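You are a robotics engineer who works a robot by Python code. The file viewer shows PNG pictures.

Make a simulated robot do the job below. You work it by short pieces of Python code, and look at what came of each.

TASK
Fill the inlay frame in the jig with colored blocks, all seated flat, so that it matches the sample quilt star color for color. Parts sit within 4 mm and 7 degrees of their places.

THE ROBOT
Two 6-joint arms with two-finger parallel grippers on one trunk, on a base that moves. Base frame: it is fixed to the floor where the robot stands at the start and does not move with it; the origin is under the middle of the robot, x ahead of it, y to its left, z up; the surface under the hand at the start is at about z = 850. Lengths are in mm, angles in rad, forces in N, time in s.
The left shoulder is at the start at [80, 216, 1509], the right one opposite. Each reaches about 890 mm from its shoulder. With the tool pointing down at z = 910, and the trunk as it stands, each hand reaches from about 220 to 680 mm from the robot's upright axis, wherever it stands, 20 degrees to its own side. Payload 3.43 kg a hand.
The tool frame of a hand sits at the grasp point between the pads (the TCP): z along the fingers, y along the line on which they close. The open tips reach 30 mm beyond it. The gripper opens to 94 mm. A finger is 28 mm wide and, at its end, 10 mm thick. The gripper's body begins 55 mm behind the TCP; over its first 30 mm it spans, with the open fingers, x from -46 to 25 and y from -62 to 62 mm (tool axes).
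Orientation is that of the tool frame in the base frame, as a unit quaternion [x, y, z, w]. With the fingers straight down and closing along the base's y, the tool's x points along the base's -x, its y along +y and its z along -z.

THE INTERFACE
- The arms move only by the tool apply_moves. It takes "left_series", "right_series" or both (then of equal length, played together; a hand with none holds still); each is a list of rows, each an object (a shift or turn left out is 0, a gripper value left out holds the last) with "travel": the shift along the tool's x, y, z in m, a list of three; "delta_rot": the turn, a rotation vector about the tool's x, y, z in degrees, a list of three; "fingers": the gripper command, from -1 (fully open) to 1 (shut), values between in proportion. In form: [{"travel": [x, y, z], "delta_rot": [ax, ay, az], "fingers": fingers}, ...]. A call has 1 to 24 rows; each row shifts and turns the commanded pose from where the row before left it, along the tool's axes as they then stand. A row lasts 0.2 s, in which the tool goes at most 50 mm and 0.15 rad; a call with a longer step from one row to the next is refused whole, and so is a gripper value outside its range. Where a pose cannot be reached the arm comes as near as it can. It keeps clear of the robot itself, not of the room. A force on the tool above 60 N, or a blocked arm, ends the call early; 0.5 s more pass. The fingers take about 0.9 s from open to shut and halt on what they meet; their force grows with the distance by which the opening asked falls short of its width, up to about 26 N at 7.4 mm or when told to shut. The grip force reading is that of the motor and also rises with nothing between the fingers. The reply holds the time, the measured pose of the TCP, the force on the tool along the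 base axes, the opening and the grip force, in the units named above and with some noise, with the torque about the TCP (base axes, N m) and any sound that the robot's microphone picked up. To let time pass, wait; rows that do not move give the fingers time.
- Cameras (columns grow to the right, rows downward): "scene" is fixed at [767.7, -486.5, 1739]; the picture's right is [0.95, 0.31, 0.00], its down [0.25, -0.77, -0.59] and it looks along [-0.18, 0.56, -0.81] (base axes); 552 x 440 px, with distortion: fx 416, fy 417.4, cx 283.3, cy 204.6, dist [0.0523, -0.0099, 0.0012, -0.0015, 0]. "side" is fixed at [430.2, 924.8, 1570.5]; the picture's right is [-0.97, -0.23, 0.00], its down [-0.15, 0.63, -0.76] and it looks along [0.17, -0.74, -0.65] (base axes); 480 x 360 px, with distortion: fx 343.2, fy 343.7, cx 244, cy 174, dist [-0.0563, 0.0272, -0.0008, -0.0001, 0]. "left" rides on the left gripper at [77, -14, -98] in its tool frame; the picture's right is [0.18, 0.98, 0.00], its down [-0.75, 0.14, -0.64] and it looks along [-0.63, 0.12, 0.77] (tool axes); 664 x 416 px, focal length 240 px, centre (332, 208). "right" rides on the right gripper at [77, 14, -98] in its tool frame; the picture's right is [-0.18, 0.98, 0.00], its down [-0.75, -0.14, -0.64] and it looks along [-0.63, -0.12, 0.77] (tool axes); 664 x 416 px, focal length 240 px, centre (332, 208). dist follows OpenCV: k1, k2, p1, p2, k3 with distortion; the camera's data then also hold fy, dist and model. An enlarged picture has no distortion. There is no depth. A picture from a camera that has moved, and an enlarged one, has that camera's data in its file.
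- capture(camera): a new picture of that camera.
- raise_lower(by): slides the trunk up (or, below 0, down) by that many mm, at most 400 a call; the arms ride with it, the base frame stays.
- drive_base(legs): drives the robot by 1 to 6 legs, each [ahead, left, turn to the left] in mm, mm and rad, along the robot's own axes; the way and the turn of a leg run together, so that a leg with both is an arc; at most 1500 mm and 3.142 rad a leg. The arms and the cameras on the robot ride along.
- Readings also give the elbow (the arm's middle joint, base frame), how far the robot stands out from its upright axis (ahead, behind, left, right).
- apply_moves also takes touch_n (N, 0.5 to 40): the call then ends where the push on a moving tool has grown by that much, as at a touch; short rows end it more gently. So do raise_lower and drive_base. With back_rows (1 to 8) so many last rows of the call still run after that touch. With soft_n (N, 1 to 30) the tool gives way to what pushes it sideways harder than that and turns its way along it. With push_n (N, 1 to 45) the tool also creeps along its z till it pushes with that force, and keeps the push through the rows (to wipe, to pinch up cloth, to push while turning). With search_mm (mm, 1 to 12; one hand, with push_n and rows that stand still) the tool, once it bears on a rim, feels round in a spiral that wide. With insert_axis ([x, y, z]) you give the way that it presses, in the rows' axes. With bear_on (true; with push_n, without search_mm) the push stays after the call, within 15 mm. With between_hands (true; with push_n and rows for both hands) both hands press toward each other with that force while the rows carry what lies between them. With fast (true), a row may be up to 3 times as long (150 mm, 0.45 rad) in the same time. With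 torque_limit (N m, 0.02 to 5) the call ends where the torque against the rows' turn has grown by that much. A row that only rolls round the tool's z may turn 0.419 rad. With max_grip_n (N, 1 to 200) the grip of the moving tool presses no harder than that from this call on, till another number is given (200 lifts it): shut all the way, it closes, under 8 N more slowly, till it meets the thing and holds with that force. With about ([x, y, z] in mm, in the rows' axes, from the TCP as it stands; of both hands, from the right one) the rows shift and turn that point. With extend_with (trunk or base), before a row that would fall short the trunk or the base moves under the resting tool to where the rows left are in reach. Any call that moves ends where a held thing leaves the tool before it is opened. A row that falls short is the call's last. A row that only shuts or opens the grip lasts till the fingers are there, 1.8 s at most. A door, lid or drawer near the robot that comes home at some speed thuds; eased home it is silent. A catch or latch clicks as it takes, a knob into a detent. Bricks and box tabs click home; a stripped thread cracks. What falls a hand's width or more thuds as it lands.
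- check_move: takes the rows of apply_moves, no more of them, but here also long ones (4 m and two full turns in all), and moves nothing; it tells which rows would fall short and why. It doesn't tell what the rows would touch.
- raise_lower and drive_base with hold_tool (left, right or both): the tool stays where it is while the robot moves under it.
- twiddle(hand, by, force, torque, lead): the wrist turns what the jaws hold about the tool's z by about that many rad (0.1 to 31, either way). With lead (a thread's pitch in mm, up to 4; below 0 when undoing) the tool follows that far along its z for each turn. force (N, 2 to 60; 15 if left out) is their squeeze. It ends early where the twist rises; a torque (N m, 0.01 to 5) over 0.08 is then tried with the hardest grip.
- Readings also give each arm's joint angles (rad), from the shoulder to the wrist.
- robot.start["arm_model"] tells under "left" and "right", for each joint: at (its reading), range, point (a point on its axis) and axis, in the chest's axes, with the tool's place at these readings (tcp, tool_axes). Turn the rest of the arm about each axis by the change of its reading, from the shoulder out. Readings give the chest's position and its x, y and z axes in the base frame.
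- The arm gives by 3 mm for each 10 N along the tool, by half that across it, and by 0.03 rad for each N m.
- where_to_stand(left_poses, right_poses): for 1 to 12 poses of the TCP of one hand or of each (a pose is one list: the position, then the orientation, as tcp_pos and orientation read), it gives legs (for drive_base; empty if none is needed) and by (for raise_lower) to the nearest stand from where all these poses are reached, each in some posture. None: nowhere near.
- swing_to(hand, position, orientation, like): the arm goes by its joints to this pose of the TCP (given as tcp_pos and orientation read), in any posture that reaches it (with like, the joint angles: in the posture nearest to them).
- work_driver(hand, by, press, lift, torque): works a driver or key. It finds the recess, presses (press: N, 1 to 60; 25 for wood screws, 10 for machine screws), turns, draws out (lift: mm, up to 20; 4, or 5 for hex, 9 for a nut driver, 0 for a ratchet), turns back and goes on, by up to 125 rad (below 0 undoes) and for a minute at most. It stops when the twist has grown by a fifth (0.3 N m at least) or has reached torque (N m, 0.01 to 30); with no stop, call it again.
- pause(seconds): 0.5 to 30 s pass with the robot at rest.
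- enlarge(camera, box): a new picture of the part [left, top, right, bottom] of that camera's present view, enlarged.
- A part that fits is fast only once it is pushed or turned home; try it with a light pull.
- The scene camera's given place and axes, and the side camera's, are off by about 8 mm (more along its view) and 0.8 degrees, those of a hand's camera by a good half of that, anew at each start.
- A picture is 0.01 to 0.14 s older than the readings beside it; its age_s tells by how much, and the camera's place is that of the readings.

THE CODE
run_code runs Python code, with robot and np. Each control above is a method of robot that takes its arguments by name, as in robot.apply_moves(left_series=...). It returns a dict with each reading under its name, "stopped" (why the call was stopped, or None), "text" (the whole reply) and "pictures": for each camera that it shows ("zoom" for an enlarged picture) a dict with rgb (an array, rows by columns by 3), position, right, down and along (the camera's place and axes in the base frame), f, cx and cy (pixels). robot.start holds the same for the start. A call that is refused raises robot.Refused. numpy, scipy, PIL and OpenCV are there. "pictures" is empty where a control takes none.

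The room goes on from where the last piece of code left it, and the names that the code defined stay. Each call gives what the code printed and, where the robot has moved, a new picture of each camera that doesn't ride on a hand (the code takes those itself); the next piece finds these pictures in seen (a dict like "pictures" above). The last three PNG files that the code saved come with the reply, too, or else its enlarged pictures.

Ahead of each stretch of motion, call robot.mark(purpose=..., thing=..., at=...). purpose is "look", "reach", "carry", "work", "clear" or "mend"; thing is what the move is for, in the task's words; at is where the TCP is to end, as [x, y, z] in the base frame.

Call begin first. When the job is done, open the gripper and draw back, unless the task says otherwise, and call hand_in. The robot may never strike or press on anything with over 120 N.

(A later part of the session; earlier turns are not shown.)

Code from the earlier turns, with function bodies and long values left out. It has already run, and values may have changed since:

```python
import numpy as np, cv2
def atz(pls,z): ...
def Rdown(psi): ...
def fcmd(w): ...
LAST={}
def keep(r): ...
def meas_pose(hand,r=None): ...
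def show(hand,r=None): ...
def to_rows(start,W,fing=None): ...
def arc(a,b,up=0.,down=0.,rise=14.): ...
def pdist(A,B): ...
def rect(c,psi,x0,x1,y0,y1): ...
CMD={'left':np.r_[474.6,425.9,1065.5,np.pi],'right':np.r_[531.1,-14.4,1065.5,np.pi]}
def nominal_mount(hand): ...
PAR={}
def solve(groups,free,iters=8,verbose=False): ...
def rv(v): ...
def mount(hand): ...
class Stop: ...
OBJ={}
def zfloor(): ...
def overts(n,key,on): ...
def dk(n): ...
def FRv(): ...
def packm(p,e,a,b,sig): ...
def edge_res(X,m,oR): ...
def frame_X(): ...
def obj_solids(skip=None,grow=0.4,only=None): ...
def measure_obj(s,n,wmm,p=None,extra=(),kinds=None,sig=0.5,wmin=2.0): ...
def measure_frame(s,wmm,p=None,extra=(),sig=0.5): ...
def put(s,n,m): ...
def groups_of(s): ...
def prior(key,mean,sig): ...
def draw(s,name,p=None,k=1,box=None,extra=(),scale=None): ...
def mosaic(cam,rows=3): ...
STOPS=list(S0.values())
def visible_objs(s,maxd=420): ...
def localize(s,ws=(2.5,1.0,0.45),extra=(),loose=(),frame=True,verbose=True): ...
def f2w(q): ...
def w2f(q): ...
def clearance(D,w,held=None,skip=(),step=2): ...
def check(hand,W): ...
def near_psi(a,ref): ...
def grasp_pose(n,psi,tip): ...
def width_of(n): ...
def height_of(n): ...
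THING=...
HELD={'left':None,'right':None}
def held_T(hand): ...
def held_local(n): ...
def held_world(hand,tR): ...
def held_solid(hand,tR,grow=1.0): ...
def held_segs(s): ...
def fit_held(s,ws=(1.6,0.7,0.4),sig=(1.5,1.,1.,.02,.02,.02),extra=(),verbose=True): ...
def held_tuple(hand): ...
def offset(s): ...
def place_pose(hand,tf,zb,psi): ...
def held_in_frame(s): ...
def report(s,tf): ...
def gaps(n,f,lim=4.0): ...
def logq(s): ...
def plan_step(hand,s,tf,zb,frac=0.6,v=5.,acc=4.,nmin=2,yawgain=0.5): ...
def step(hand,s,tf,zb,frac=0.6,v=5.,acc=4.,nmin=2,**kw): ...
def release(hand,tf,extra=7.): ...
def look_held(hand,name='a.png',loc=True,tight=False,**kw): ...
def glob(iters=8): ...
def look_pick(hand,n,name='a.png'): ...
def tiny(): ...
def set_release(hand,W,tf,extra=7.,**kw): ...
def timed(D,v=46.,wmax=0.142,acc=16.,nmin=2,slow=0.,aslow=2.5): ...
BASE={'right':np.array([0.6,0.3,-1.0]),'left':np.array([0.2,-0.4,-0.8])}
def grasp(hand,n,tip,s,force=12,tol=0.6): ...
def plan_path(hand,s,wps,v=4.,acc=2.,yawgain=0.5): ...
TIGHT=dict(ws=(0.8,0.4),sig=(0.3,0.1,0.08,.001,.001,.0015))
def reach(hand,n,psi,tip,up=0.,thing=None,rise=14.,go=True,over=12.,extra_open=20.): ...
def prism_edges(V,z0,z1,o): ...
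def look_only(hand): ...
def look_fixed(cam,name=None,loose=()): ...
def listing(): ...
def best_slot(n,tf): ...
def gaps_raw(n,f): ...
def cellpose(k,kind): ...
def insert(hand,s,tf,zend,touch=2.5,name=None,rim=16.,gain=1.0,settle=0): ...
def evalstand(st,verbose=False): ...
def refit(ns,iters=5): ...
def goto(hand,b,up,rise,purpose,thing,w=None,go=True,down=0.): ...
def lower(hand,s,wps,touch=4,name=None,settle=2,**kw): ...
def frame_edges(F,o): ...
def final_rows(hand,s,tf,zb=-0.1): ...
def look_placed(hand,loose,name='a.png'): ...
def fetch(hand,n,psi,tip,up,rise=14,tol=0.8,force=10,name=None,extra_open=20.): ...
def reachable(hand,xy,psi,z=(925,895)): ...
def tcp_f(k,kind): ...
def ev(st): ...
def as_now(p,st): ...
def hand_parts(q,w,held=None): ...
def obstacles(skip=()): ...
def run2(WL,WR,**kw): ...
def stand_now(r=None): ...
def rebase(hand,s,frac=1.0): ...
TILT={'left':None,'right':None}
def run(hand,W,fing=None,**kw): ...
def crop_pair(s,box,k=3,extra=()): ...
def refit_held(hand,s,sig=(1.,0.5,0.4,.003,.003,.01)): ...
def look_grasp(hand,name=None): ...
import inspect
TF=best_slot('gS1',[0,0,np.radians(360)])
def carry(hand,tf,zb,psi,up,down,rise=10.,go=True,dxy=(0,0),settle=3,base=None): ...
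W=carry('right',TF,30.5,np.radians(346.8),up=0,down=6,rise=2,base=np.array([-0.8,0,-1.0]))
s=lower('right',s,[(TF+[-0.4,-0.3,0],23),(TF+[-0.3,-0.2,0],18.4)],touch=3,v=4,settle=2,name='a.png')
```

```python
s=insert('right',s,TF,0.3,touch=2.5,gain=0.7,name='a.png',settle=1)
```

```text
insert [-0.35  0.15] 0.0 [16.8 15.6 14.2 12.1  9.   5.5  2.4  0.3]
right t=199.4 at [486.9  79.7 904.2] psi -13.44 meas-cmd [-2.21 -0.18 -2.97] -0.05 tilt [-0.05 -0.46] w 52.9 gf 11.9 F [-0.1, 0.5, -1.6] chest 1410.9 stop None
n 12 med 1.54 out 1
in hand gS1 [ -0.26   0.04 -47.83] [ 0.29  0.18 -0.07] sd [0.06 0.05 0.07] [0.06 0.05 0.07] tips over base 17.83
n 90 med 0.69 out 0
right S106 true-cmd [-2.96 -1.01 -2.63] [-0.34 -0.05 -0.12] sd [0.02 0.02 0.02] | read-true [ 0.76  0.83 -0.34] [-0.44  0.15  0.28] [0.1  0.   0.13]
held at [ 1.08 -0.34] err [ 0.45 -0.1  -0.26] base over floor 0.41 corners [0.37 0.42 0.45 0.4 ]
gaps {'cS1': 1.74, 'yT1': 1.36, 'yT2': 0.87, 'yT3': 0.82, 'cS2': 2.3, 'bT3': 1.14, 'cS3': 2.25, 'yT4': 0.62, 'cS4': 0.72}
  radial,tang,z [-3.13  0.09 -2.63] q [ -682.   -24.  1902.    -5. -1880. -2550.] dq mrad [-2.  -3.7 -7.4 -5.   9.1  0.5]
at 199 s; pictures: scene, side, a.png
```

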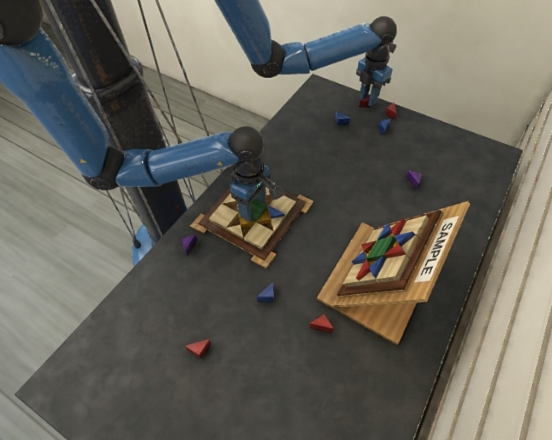

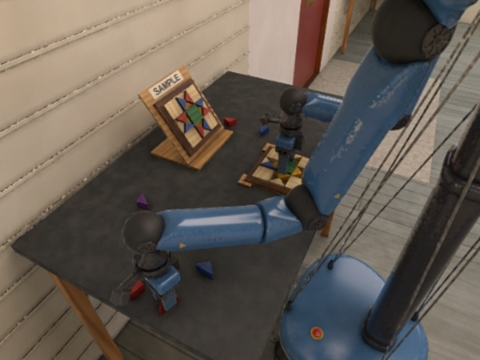

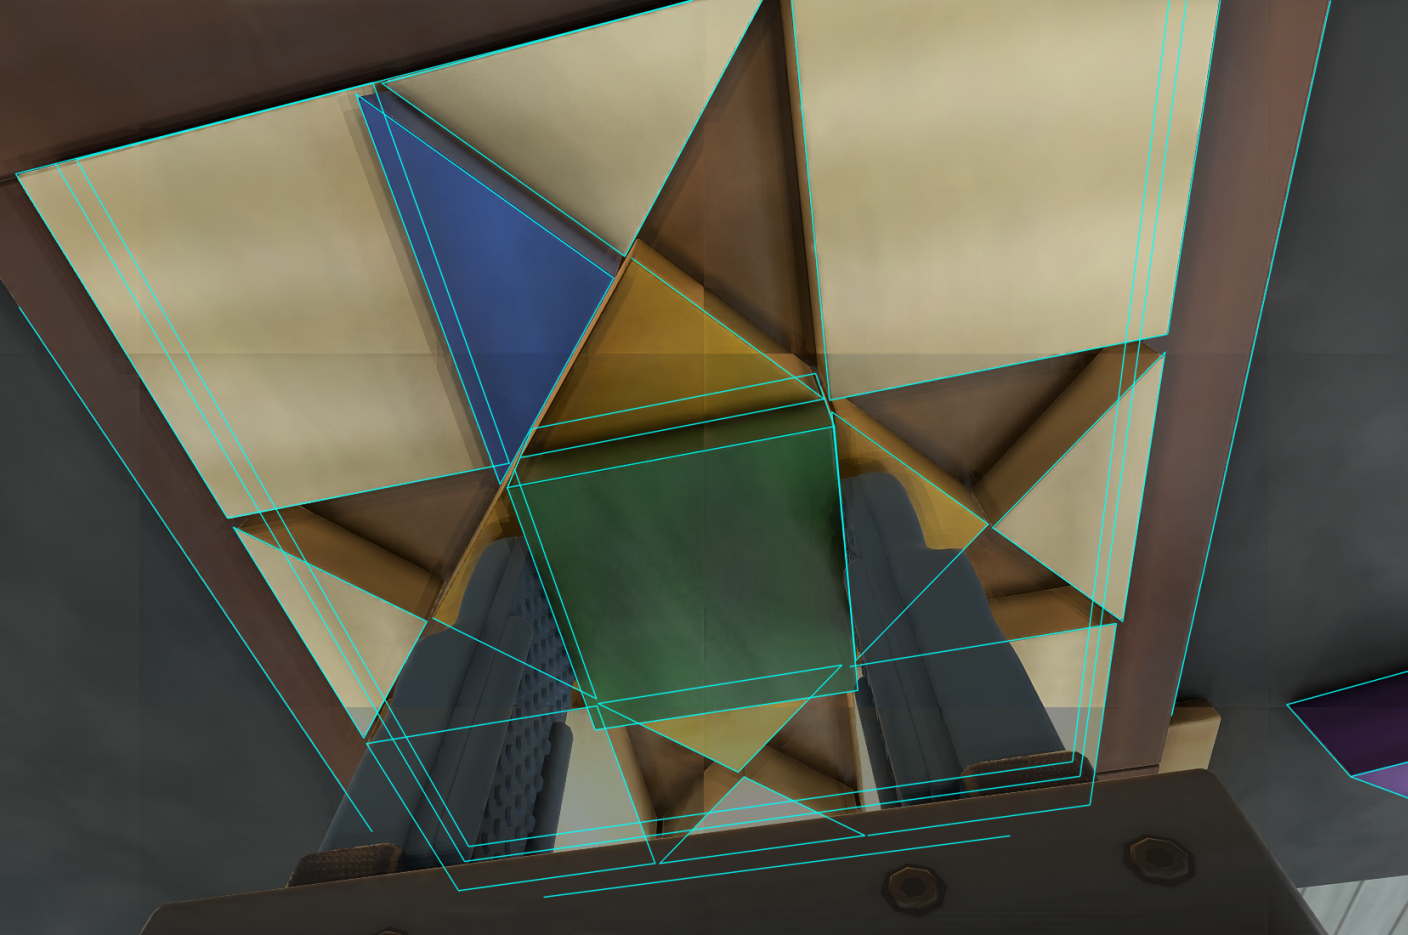

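```python
f,_,_=held_in_frame(s); release('right',f,extra=8); s=look_placed('right',['gS1'])
BASE['right']=np.zeros(3); rebase('right',s); print(CMD['right'])
print(np.degrees(PAR[OBJ['bT4'][0]][2]),PAR[OBJ['bT4'][0]])
W=reach('right','bT4',np.radians(244.3),18.2,up=18,go=False)
```

```text
right t=200.2 at [487.1  79.7 904. ] psi -13.44 meas-cmd [-2.01 -0.18 -3.17] -0.05 tilt [-0.05 -0.46] w 60.8 gf 0.0 F [-0.1, 0.2, -0.7] chest 1410.9 stop None
n 106 med 0.76 out 0
right S107 true-cmd [-2.85 -1.02 -2.87] [-0.37 -0.08 -0.09] sd [0.02 0.02 0.02] | read-true [ 0.84  0.84 -0.3 ] [-0.36  0.16  0.21] [0.13 0.04 0.11]
  radial,tang,z [-3.03  0.04 -2.87] q [ -682.   -24.  1901.    -5. -1878. -2550.] dq mrad [-2.  -3.7 -8.4 -5.  11.1  0.5]
gS1 at [ 1.54 -0.49] -0.08 {'cS1': 1.78, 'yT1': 1.92, 'yT2': 1.13, 'yT3': 0.77, 'cS2': 2.65, 'bT3': 0.92, 'cS3': 2.81, 'yT4': 0.14, 'cS4': 0.68} edges 5 1.09
[486.26  78.86 904.3    6.05]
-25.802896975271103 [ 590.38 -119.18   -0.45]
rows 17 psi [346.52 244.2 ] clear (10.2, 'tip', 'gS1', 0) (10.2, 'tip', 'gS1', 0) at grasp (31.3, 'fing', 'jig', 0) ztop 932.0 | every row is in reach
at 200 s; pictures: scene, side, a.png
```

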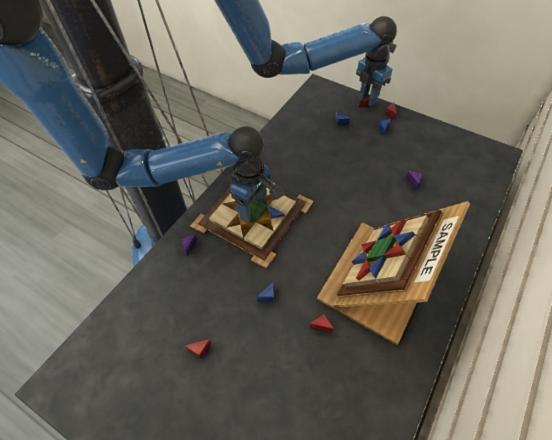

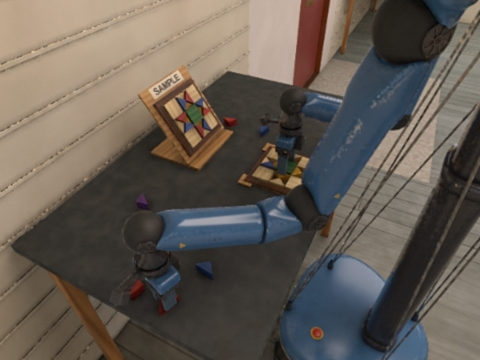

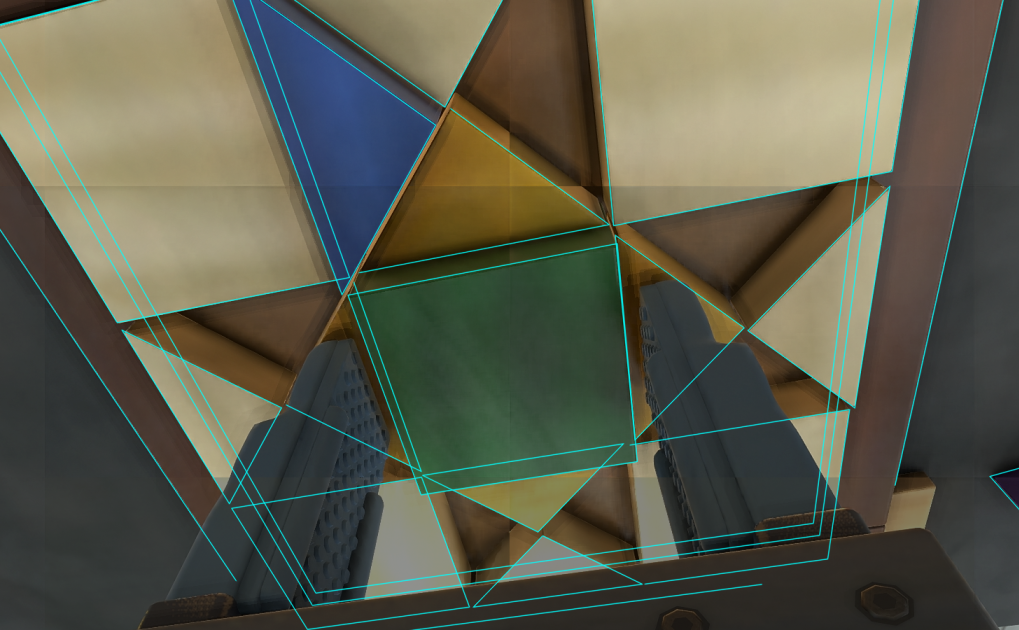

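```python
s=fetch('right','bT4',244.3,18.2,up=18,name='a.png',force=12)
TF=best_slot('bT4',cellpose(1,'b')); print(TF)
W=carry('right',TF,30,np.radians(256.8),up=34,down=4,rise=4,go=False)
```

```text
rows 17 psi [346.52 244.2 ] clear (10.2, 'tip', 'gS1', 0) (10.2, 'tip', 'gS1', 0) at grasp (31.3, 'fing', 'jig', 0) ztop 932.0 | every row is in reach
right t=203.9 at [ 603.5 -124.3  920. ] psi -115.73 meas-cmd [1.42 0.54 1.83] 0.07 tilt [ 0.16 -0.04] w 46.2 gf 0.0 F [-0.5, 0.7, 0.0] chest 1410.9 stop None
n 80 med 0.6 out 0
right S108 true-cmd [0.48 0.89 0.95] [ 0.02 -0.07  0.07] sd [0.09 0.04 0.05] | read-true [ 0.94 -0.35  0.87] [ 0.28  0.53 -0.33] [-0.05  0.04  0.05]
  radial,tang,z [0.3  0.96 0.95] q [ -133.   260.  1592.     0. -1852. -1312.] dq mrad [-3.4  5.2 -8.3  0.   3.1  1.4]
bT4 moved by [0.05 0.07] -0.92 edges 5 med 0.46
n 68 med 0.77 out 1
right S109 true-cmd [0.3  0.7  1.19] [ 0.01 -0.    0.24] sd [0.12 0.04 0.05] | read-true [ 0.99 -0.4   0.22] [-0.8  -0.14 -0.63] [-0.09  0.08  0.02]
  radial,tang,z [0.16 0.75 1.19] q [ -131.   253.  1539.     0. -1792. -1300.] dq mrad [-2.8  6.5 -8.9  0.   2.4 -1.2]
bT4 moved by [ 0.08 -0.01] 0.53 edges 5 med 0.79
grasp error [-0.07  0.16  0.71] -0.29
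right t=206.8 at [ 603.4 -125.4  899.5] psi -116.50 meas-cmd [1.6  0.   1.61] 0.22 tilt [-0.1  -0.06] w 25.5 gf 13.0 F [0.7, 0.1, 0.1] chest 1410.9 stop None
n 54 med 0.67 out 0
right S110 true-cmd [0.74 0.41 1.41] [-0.03  0.07  0.25] sd [0.12 0.04 0.05] | read-true [ 0.85 -0.41  0.2 ] [-0.95 -0.07 -0.62] [-0.06  0.07  0.02]
  radial,tang,z [0.65 0.54 1.41] q [ -131.   255.  1539.    -2. -1794. -1300.] dq mrad [-2.8  8.5 -8.9 -2.   0.4 -1.2]
z from table -49.13
n 10 med 0.6 out 0
in hand bT4 [  0.27 -12.94 -48.44] [ 0.   -0.02 89.67] sd [0.17 0.07 0.29] [0.14 0.15 0.16] tips over base 18.44
slot [-26.92  54.44] 0.14 {'left': 0.93, 'yT1': 0.81, 'cT3': 0.92, 'yT2': 1.77, 'cS2': 0.81}
[-26.92  54.44   0.  ]
rows 12 psi [243.28 257.2 ] clear arc (8.2, 'held', 'gS1', 199) end (4.2, 'held', 'gS1', 19) ztop 941.0 | every row is in reach
at 207 s; pictures: scene, side, b.png, a.png
```

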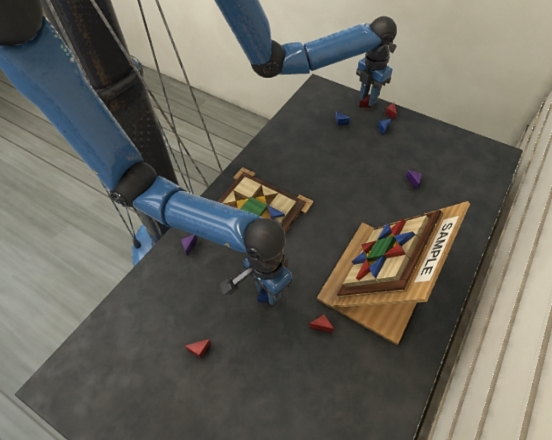

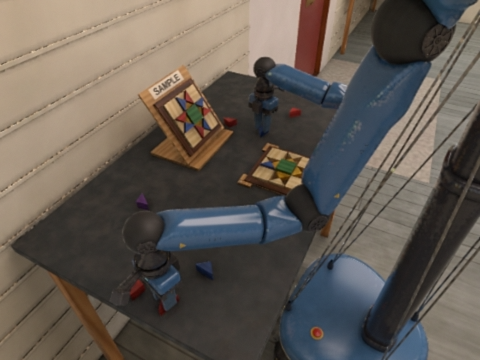

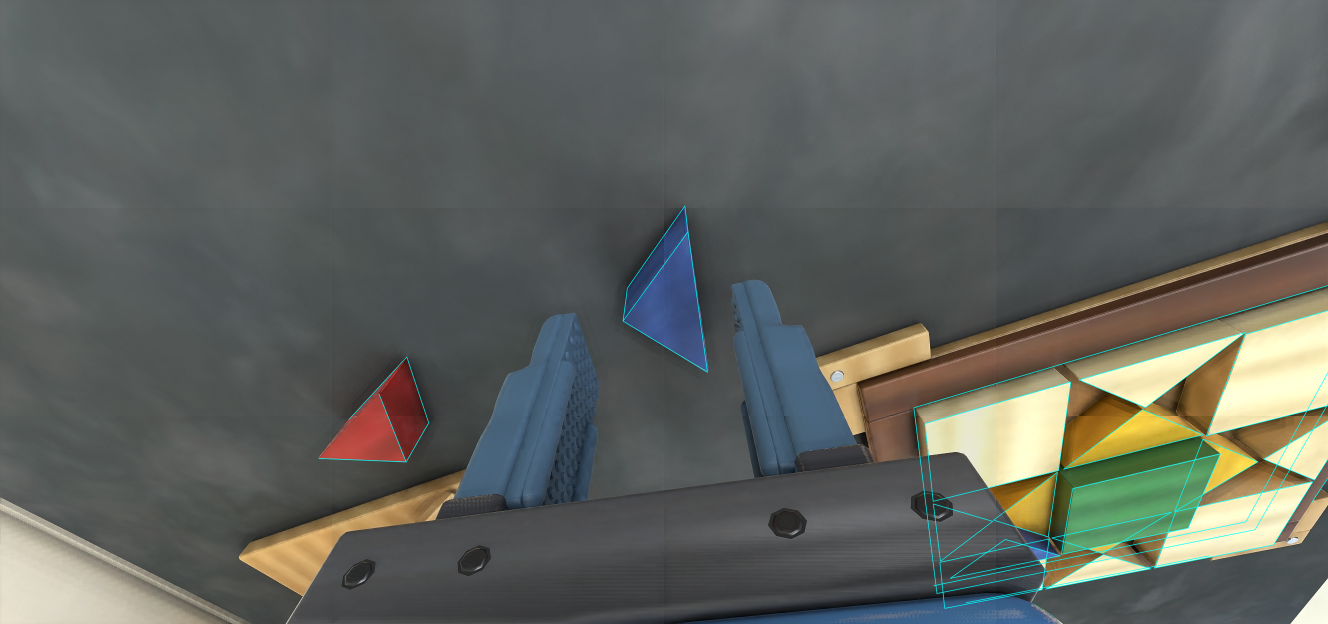

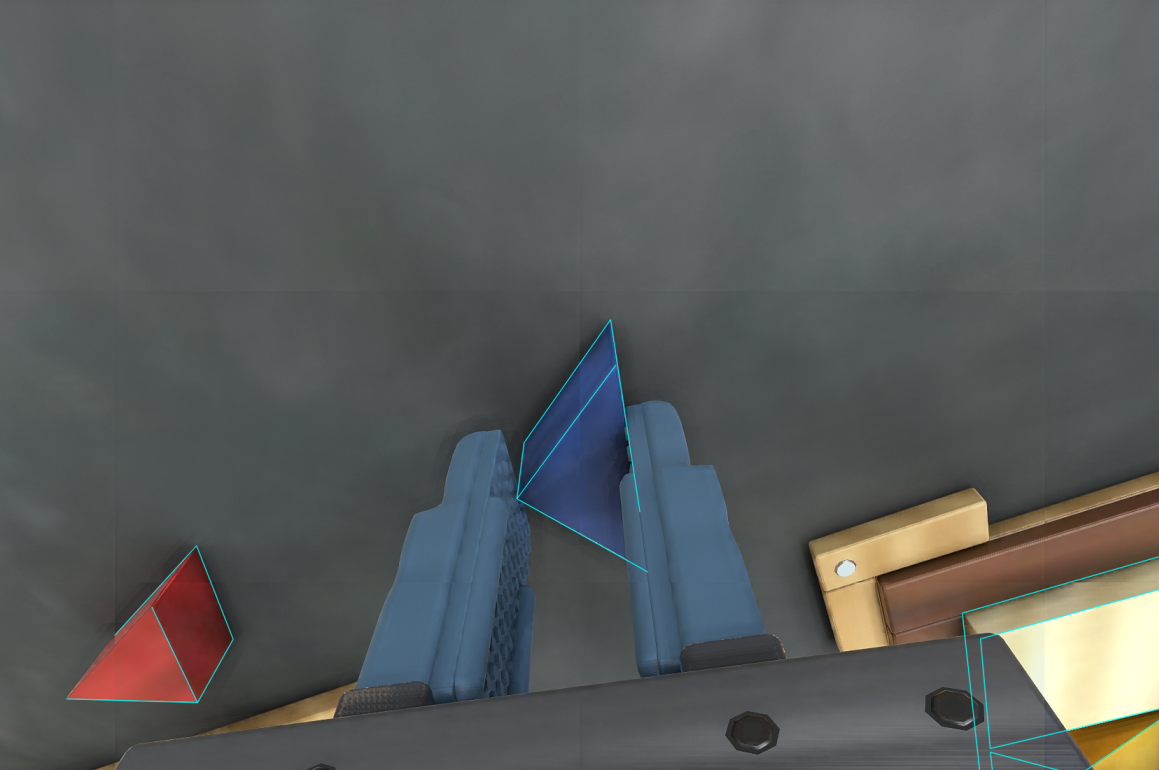

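```python
W=carry('right',TF,30,np.radians(256.8),up=34,down=4,rise=4)
s=look_held('right',name='a.png',**TIGHT); report(s,TF); STOPS.append(s)
```

```text
rows 12 psi [243.28 257.2 ] clear arc (8.2, 'held', 'gS1', 199) end (4.2, 'held', 'gS1', 19) ztop 941.0 | every row is in reach
right t=209.9 at [484.8 136.7 936.2] psi -102.66 meas-cmd [0.87 0.87 1.46] 0.14 tilt [-0.09 -0.07] w 25.6 gf 12.1 F [1.0, -1.1, 0.3] chest 1410.9 stop None
n 10 med 0.82 out 0
in hand bT4 [  0.37 -12.97 -48.42] [-0.02 -0.   89.67] sd [0.07 0.04 0.08] [0.06 0.06 0.08] tips over base 18.42
n 86 med 0.87 out 1
right S111 true-cmd [0.27 0.86 1.11] [-0.12  0.15 -0.1 ] sd [0.05 0.05 0.04] | read-true [0.6  0.01 0.35] [ 1.01  0.67 -0.18] [-0.07 -0.    0.14]
held at [-26.98  55.14] err [-0.06  0.7  -0.1 ] base over floor 31.17 corners [31.1  31.1  31.24]
gaps {'left': 0.23, 'yT1': 1.38, 'cT3': 0.46, 'yT2': 2.35, 'cS2': 0.71, 'gS1': 3.46}
  radial,tang,z [0.66 0.62 1.11] q [ -831.    56.  1911.    -2. -1969.  -840.] dq mrad [-0.5  7.5 -9.1 -2.  -0.4 -0.6]
at 210 s; pictures: scene, side, a.png
```

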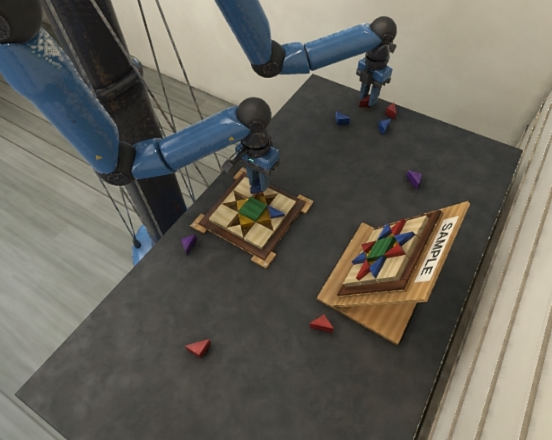

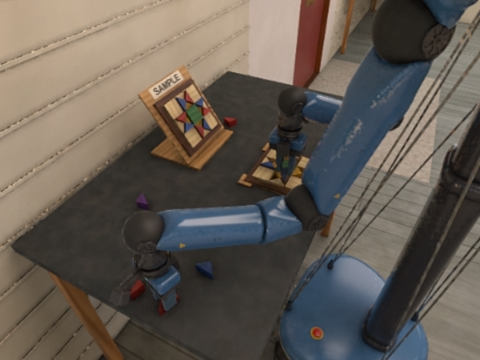

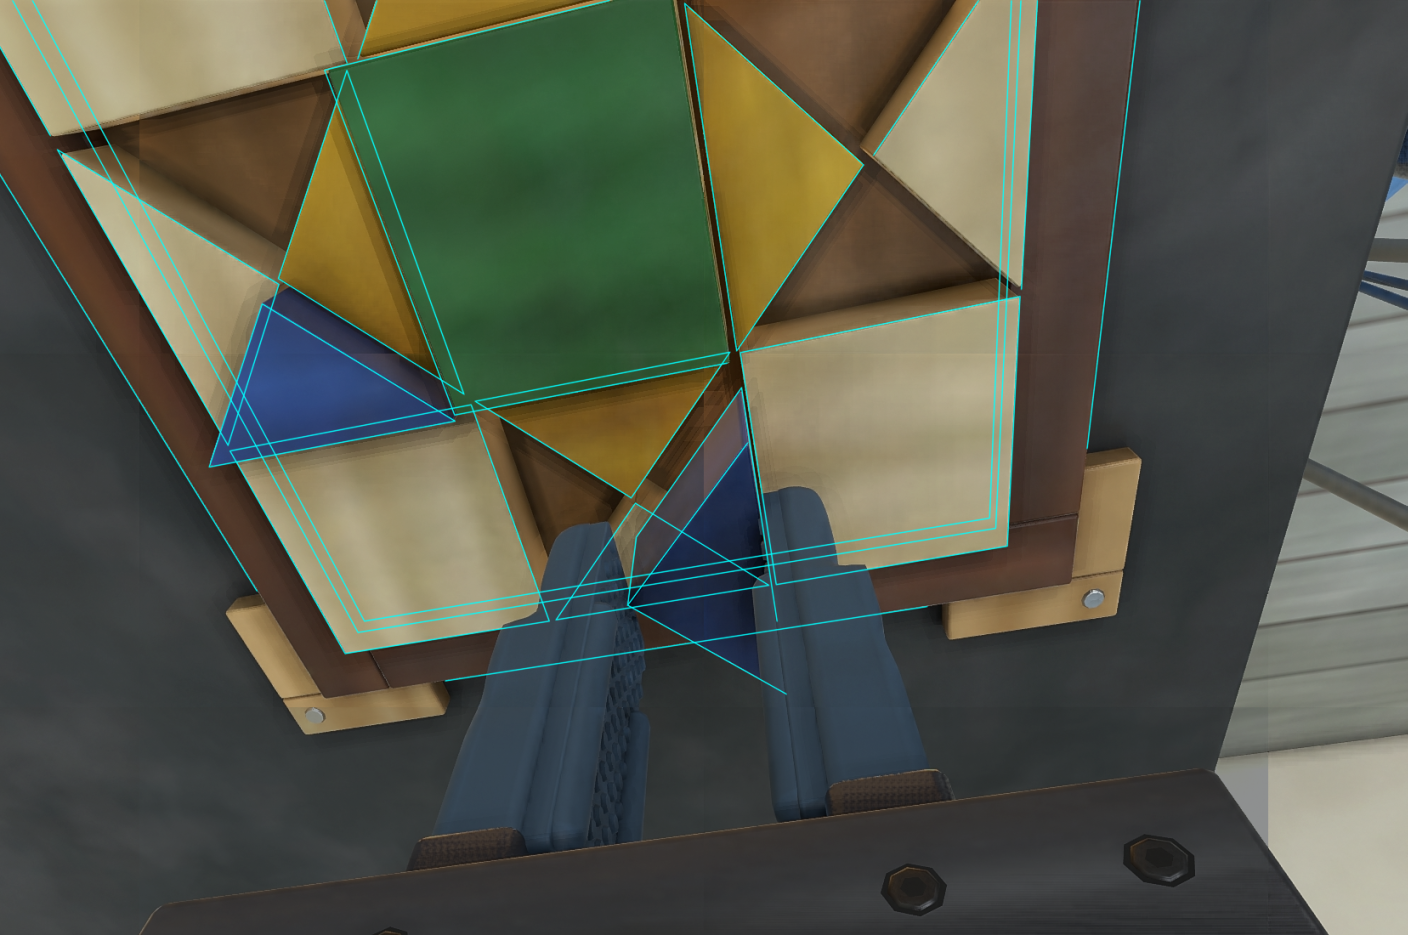

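```python
BASE['right']=np.array([0.4,0.7,1.1])
s=lower('right',s,[(TF+[0,0.1,0],24),(TF+[0,0.1,0],18.3)],touch=3,v=5,settle=2)
g=gaps('bT4',held_in_frame(s)[0]); print(min(g.values()))
```

```text
path [ -0.08  -0.6  -12.87] 0.0 6
right t=211.7 at [484.7 134.4 923.3] psi -102.66 meas-cmd [ 0.85 -0.83  1.43] 0.14 tilt [-0.09 -0.07] w 25.6 gf 12.8 F [-0.9, -1.1, 0.6] chest 1410.9 stop None
n 10 med 0.6 out 0
in hand bT4 [  0.39 -12.95 -48.4 ] [-0.04  0.01 89.68] sd [0.07 0.04 0.08] [0.05 0.06 0.07] tips over base 18.4
n 82 med 0.82 out 2
right S112 true-cmd [-0.4   0.22  0.99] [-0.13  0.09 -0.11] sd [0.04 0.03 0.04] | read-true [ 1.25 -1.05  0.43] [-0.38  0.14  0.51] [-0.03 -0.04  0.07]
held at [-27.36  53.75] err [-0.44 -0.69 -0.1 ] base over floor 18.19 corners [18.14 18.12 18.25]
gaps {'left': 1.61, 'yT1': 0.67, 'cT3': 1.71, 'yT2': 1.63, 'cS2': 0.32, 'gS1': 2.75}
  radial,tang,z [-0.24  0.39  0.99] q [ -829.    44.  1883.    -2. -1930.  -841.] dq mrad [ 0.2  5.6 -7.3 -2.  -1.3 -0.3]
0.32
at 212 s; pictures: scene, side, z.png
```

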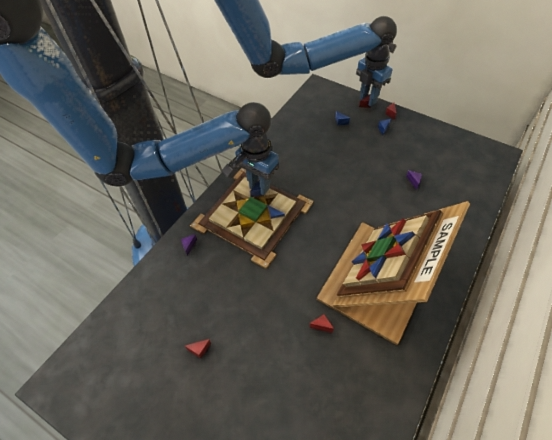

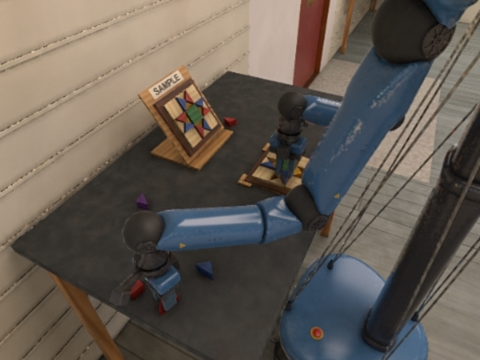

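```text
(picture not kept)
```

```python
s=insert('right',s,TF,0.3,touch=2.5,gain=0.8,name='a.png',settle=1)
```

```text
insert [0.47 0.45] 0.0 [16.8 15.6 14.2 12.1  9.   5.5  2.4  0.3]
right t=213.7 at [484.5 136.2 905.6] psi -102.66 meas-cmd [0.18 0.52 1.61] 0.14 tilt [-0.09 -0.07] w 25.6 gf 12.5 F [0.3, -0.9, -0.3] chest 1410.9 stop None
n 6 med 0.82 out 0
in hand bT4 [  0.57 -13.05 -48.4 ] [-0.04  0.02 89.71] sd [0.08 0.04 0.08] [0.06 0.06 0.08] tips over base 18.4
n 86 med 0.89 out 3
right S113 true-cmd [0.09 0.8  2.19] [-0.12  0.09 -0.09] sd [0.03 0.02 0.03] | read-true [ 0.09 -0.28 -0.58] [-0.92  1.17 -0.8 ] [0.16 0.03 0.11]
held at [-26.77  54.78] err [ 0.15  0.35 -0.06] base over floor 1.5 corners [1.45 1.44 1.56]
gaps {'left': 0.58, 'yT1': 0.97, 'cT3': 0.57, 'yT2': 1.93, 'cS2': 0.94, 'gS1': 3.05}
  radial,tang,z [0.46 0.66 2.19] q [ -829.    37.  1838.    -2. -1876.  -840.] dq mrad [ 0.7  7.4 -5.2 -2.  -3.2  0.3]
at 214 s; pictures: scene, side, a.png
```

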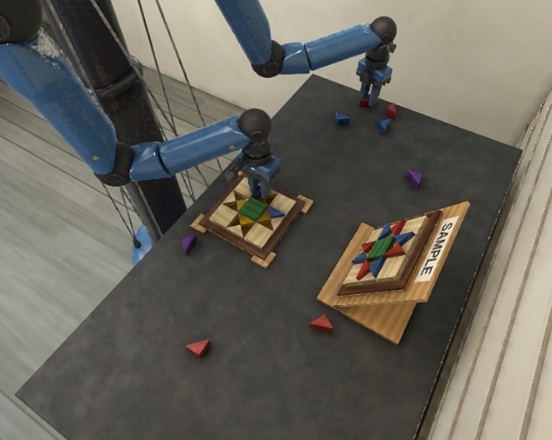

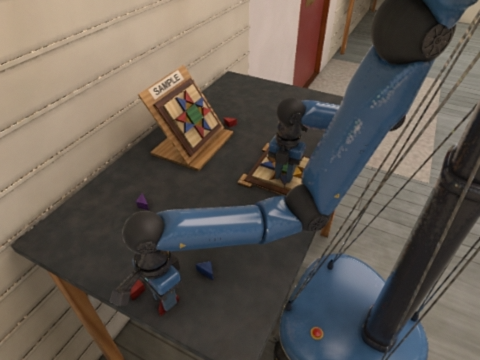

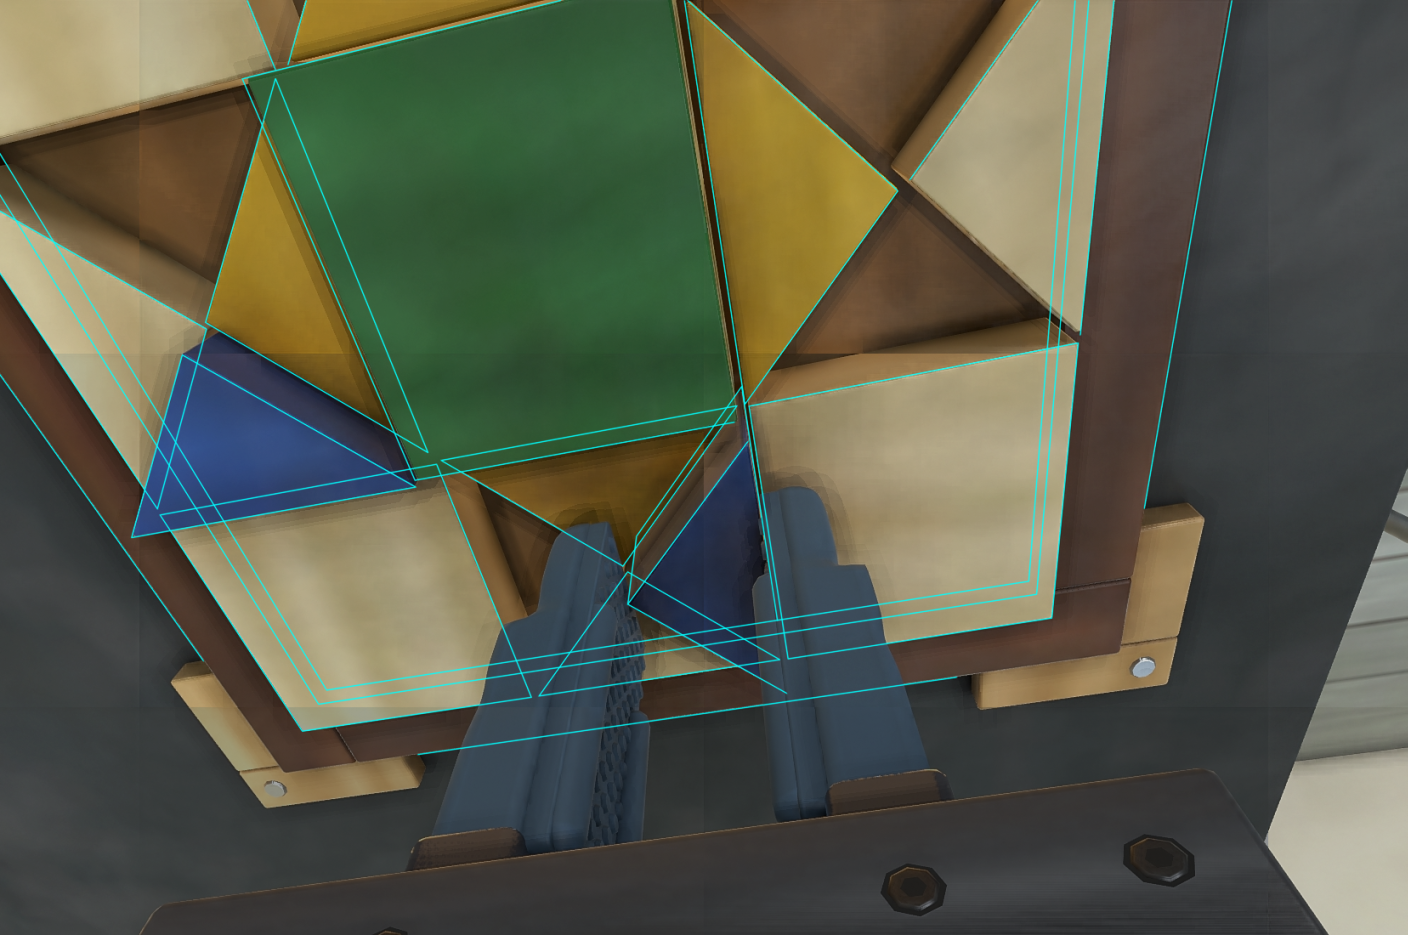

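```python
W=plan_path('right',s,[(TF+[-0.1,0.2,0],0.7)],v=2)[-1:]
set_release('right',W,TF,extra=8,touch_n=3)
s=look_placed('right',['bT4'])
print(np.degrees(PAR[OBJ['rT4'][0]][2]),PAR[OBJ['rT4'][0]])
W=reach('right','rT4',np.radians(213.8),18.2,up=18,go=False)
```

```text
path [-0.28 -0.09 -0.8 ] 0.0 2
right t=214.7 at [484.2 135.7 903.4] psi -102.66 meas-cmd [0.16 0.1  0.21] 0.14 tilt [-0.09 -0.07] w 25.6 gf 12.7 F [-1.1, 0.2, 0.3] chest 1410.9 stop stopped in row 1 (right hand): the force on the tool changed by as much as was asked; the commanded pose now lies on the row's line, as far along as the tool got
Traceback (most recent call last):
  File "code109", line 3, in <module>
    s=look_placed('right',['bT4'])
  File "code62", line 6, in look_placed
    s=Stop(hand,mosaic(hand)); localize(s,ws=(2.0,0.8,0.4),loose=loose); STOPS.append(s); logq(s)
                               ~~~~~~~~^^^^^^^^^^^^^^^^^^^^^^^^^^^^^^^^
TypeError: 'NoneType' object is not subscriptable
at 215 s; pictures: scene, side, 1937_zoom.png, 1938_zoom.png, 1939_zoom.png
```

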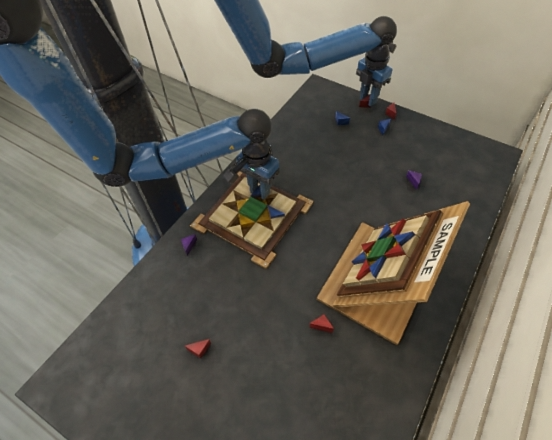

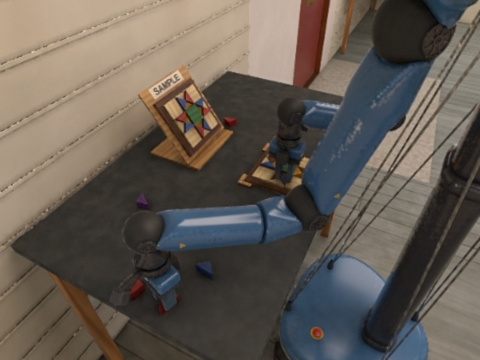

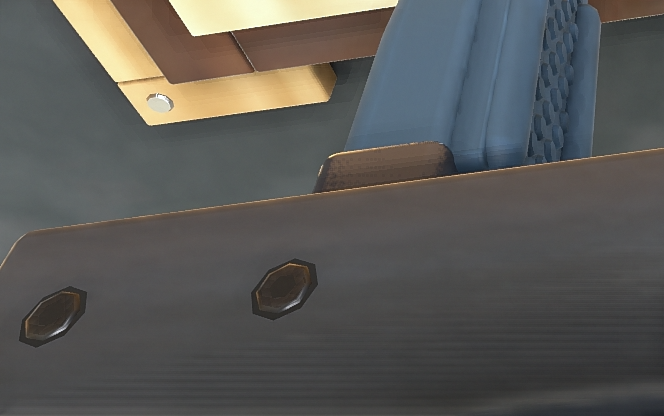

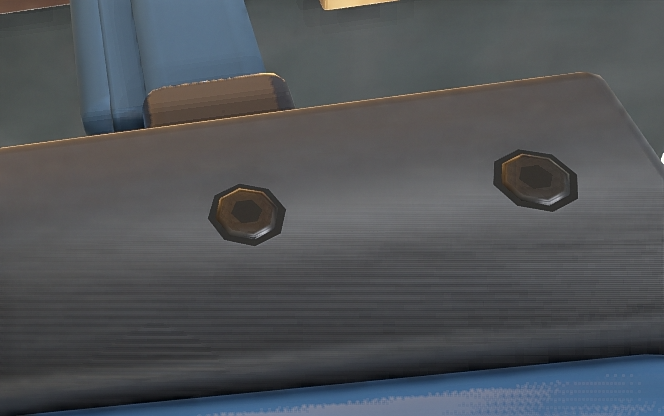

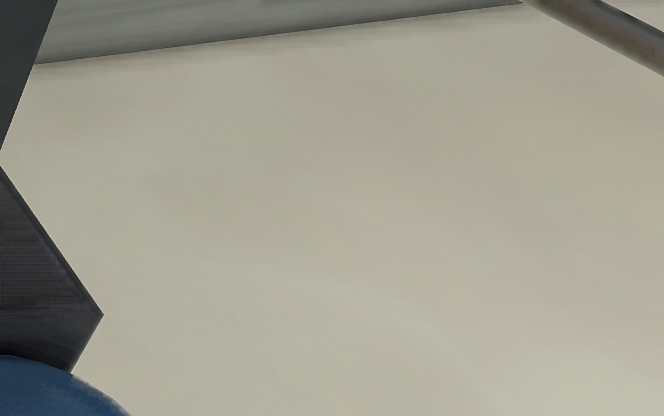

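```python
s=look_held('right',name=None,**TIGHT); report(s,TF)
f,z,_=held_in_frame(s); assert z<0.8
release('right',f,extra=8)
s=look_placed('right',['bT4'])
print(np.degrees(PAR[OBJ['rT4'][0]][2]),PAR[OBJ['rT4'][0]])
W=reach('right','rT4',np.radians(213.8),18.2,up=18,go=False)
```

```text
n 6 med 0.61 out 0
in hand bT4 [  0.58 -13.07 -48.38] [-0.05  0.02 89.73] sd [0.08 0.04 0.08] [0.06 0.06 0.08] tips over base 18.38
n 84 med 0.88 out 3
right S115 true-cmd [-0.1  -0.18  2.08] [-0.16  0.12 -0.12] sd [0.03 0.02 0.03] | read-true [ 0.26  0.28 -1.86] [-0.8   0.68  0.5 ] [ 0.01 -0.03  0.05]
held at [-27.02  53.61] err [-0.1  -0.83 -0.06] base over floor 0.61 corners [0.54 0.53 0.68]
gaps {'left': 1.76, 'yT1': 0.31, 'cT3': 1.58, 'yT2': 1.28, 'cS2': 0.68, 'gS1': 2.39}
  radial,tang,z [-0.18 -0.11  2.08] q [ -827.    35.  1838.     0. -1874.  -841.] dq mrad [ 2.8  6.6 -4.   0.  -3.6 -0.9]
right t=215.5 at [484.5 135.8 903.1] psi -102.66 meas-cmd [ 0.46  0.2  -0.09] 0.14 tilt [-0.18 -0.14] w 34.5 gf 0.0 F [-0.2, 0.5, 0.1] chest 1410.9 stop None
n 98 med 0.82 out 5
right S116 true-cmd [ 0.11 -0.06  1.75] [-0.18  0.11 -0.12] sd [0.03 0.02 0.03] | read-true [ 0.34  0.26 -1.84] [-0.73  0.64  0.51] [ 0.02 -0.02  0.06]
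  radial,tang,z [ 0.07 -0.1   1.75] q [ -827.    35.  1836.     0. -1874.  -841.] dq mrad [ 2.8  6.6 -6.   0.  -3.6 -0.9]
bT4 at [-27.01  53.94] -0.43 {'left': 1.43, 'yT1': 0.7, 'cT3': 1.17, 'yT2': 1.42, 'cS2': 0.47, 'gS1': 2.78} edges 5 0.71
-56.29530594754846 [ 497.24 -273.7    -0.98]
rows 14 psi [257.2 213.7] clear (9.6, 'tip', 'bT4', 2) (9.0, 'tip', 'bT4', 0) at grasp (99,) ztop 931.0 | every row is in reach
at 216 s; pictures: scene, side, a.png
```

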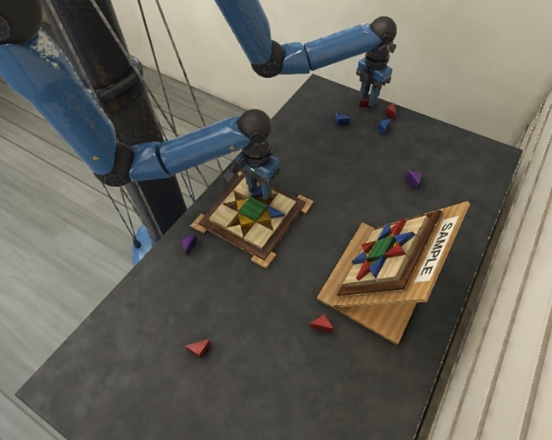

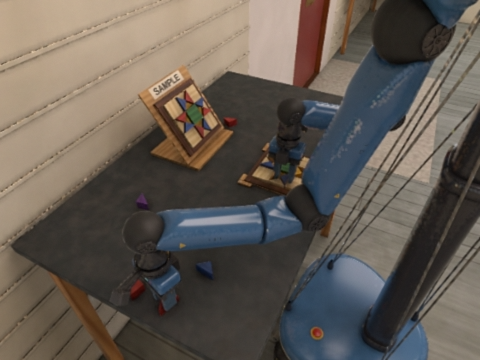

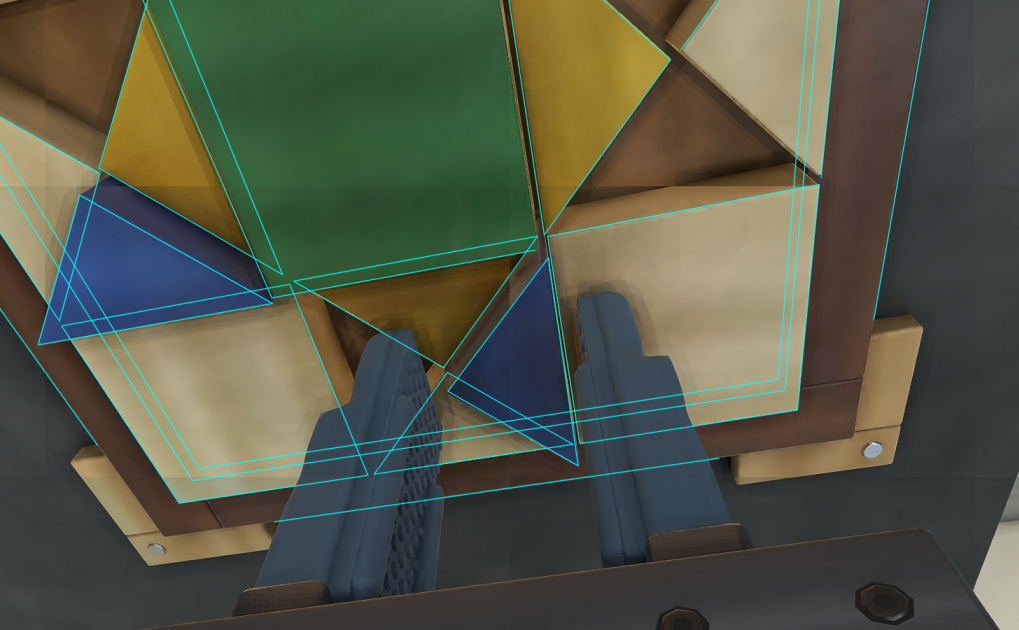

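```python
BASE['right']=np.array([0.4,0.5,1.4])
s=fetch('right','rT4',213.8,18.2,up=18,name='a.png',force=12)
TF=best_slot('rT1',cellpose(3,'r')); print(TF)
W=carry('left',TF,30,np.radians(76.8),up=34,down=4,rise=4,go=False)
```

```text
rows 14 psi [257.2 213.7] clear (9.6, 'tip', 'bT4', 2) (9.0, 'tip', 'bT4', 0) at grasp (99,) ztop 931.0 | every row is in reach
right t=218.6 at [ 506.9 -283.5  917.3] psi -145.92 meas-cmd [2.84 1.51 0.53] 0.37 tilt [0.08 0.14] w 45.4 gf 0.0 F [0.0, 0.2, -0.3] chest 1410.9 stop None
n 32 med 0.6 out 1
right S117 true-cmd [1.83 1.92 1.35] [ 0.15 -0.02  0.29] sd [0.26 0.36 0.25] | read-true [ 1.01 -0.41 -0.82] [-1.82 -0.48  1.24] [-0.15 -0.03  0.14]
  radial,tang,z [0.35 2.63 1.35] q [  298.   188.  1691.     2. -1878. -1216.] dq mrad [-9.4  5.9 -4.1  2.  -0.9  2.3]
rT4 moved by [-0.89 -0.06] -0.64 edges 6 med 1.4
n 28 med 0.42 out 0
right S118 true-cmd [1.52 1.44 1.6 ] [ 0.03  0.   -0.03] sd [0.25 0.35 0.24] | read-true [-0.65 -0.17  0.41] [-0.41 -0.31  0.3 ] [-0.05 -0.01  0.12]
  radial,tang,z [0.37 2.05 1.6 ] q [  305.   176.  1642.     0. -1819. -1206.] dq mrad [-6.5  5.1 -5.1  0.  -1.   5.2]
rT4 moved by [0.3  0.23] 0.41 edges 5 med 0.71
grasp error [ 0.03 -0.05  0.22] -0.44
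right t=221.9 at [ 505.  -285.5  898.7] psi -146.87 meas-cmd [2.67 0.37 1.7 ] 0.07 tilt [-0.03  0.11] w 25.4 gf 12.9 F [-0.7, 0.1, 0.5] chest 1410.9 stop None
n 20 med 0.58 out 2
right S119 true-cmd [1.42 0.85 2.17] [0.01 0.06 0.04] sd [0.26 0.37 0.28] | read-true [ 1.25 -0.48 -0.47] [ 0.36 -0.14  0.18] [-0.03 -0.03 -0.04]
  radial,tang,z [0.64 1.53 2.17] q [  307.   178.  1642.     0. -1820. -1208.] dq mrad [-4.5  7.1 -5.1  0.  -2.   3.2]
z from table -48.99
n 10 med 0.59 out 0
in hand rT4 [  0.25 -13.05 -48.29] [-0.04  0.01 89.83] sd [0.17 0.07 0.29] [0.14 0.15 0.16] tips over base 18.29
slot [-27.11 -54.05] 0.09 {'right': 1.32, 'yT1': 2.29, 'yT3': 0.63, 'cT4': 0.64, 'cS3': 0.59, 'gS1': 2.13}
[-27.11 -54.05   6.28]
rows 19 psi [59.4  76.74] clear arc (8.2, 'held', 'gS1', 199) end (4.2, 'held', 'gS1', 19) ztop 941.0 | every row is in reach
at 222 s; pictures: scene, side, b.png, a.png
```

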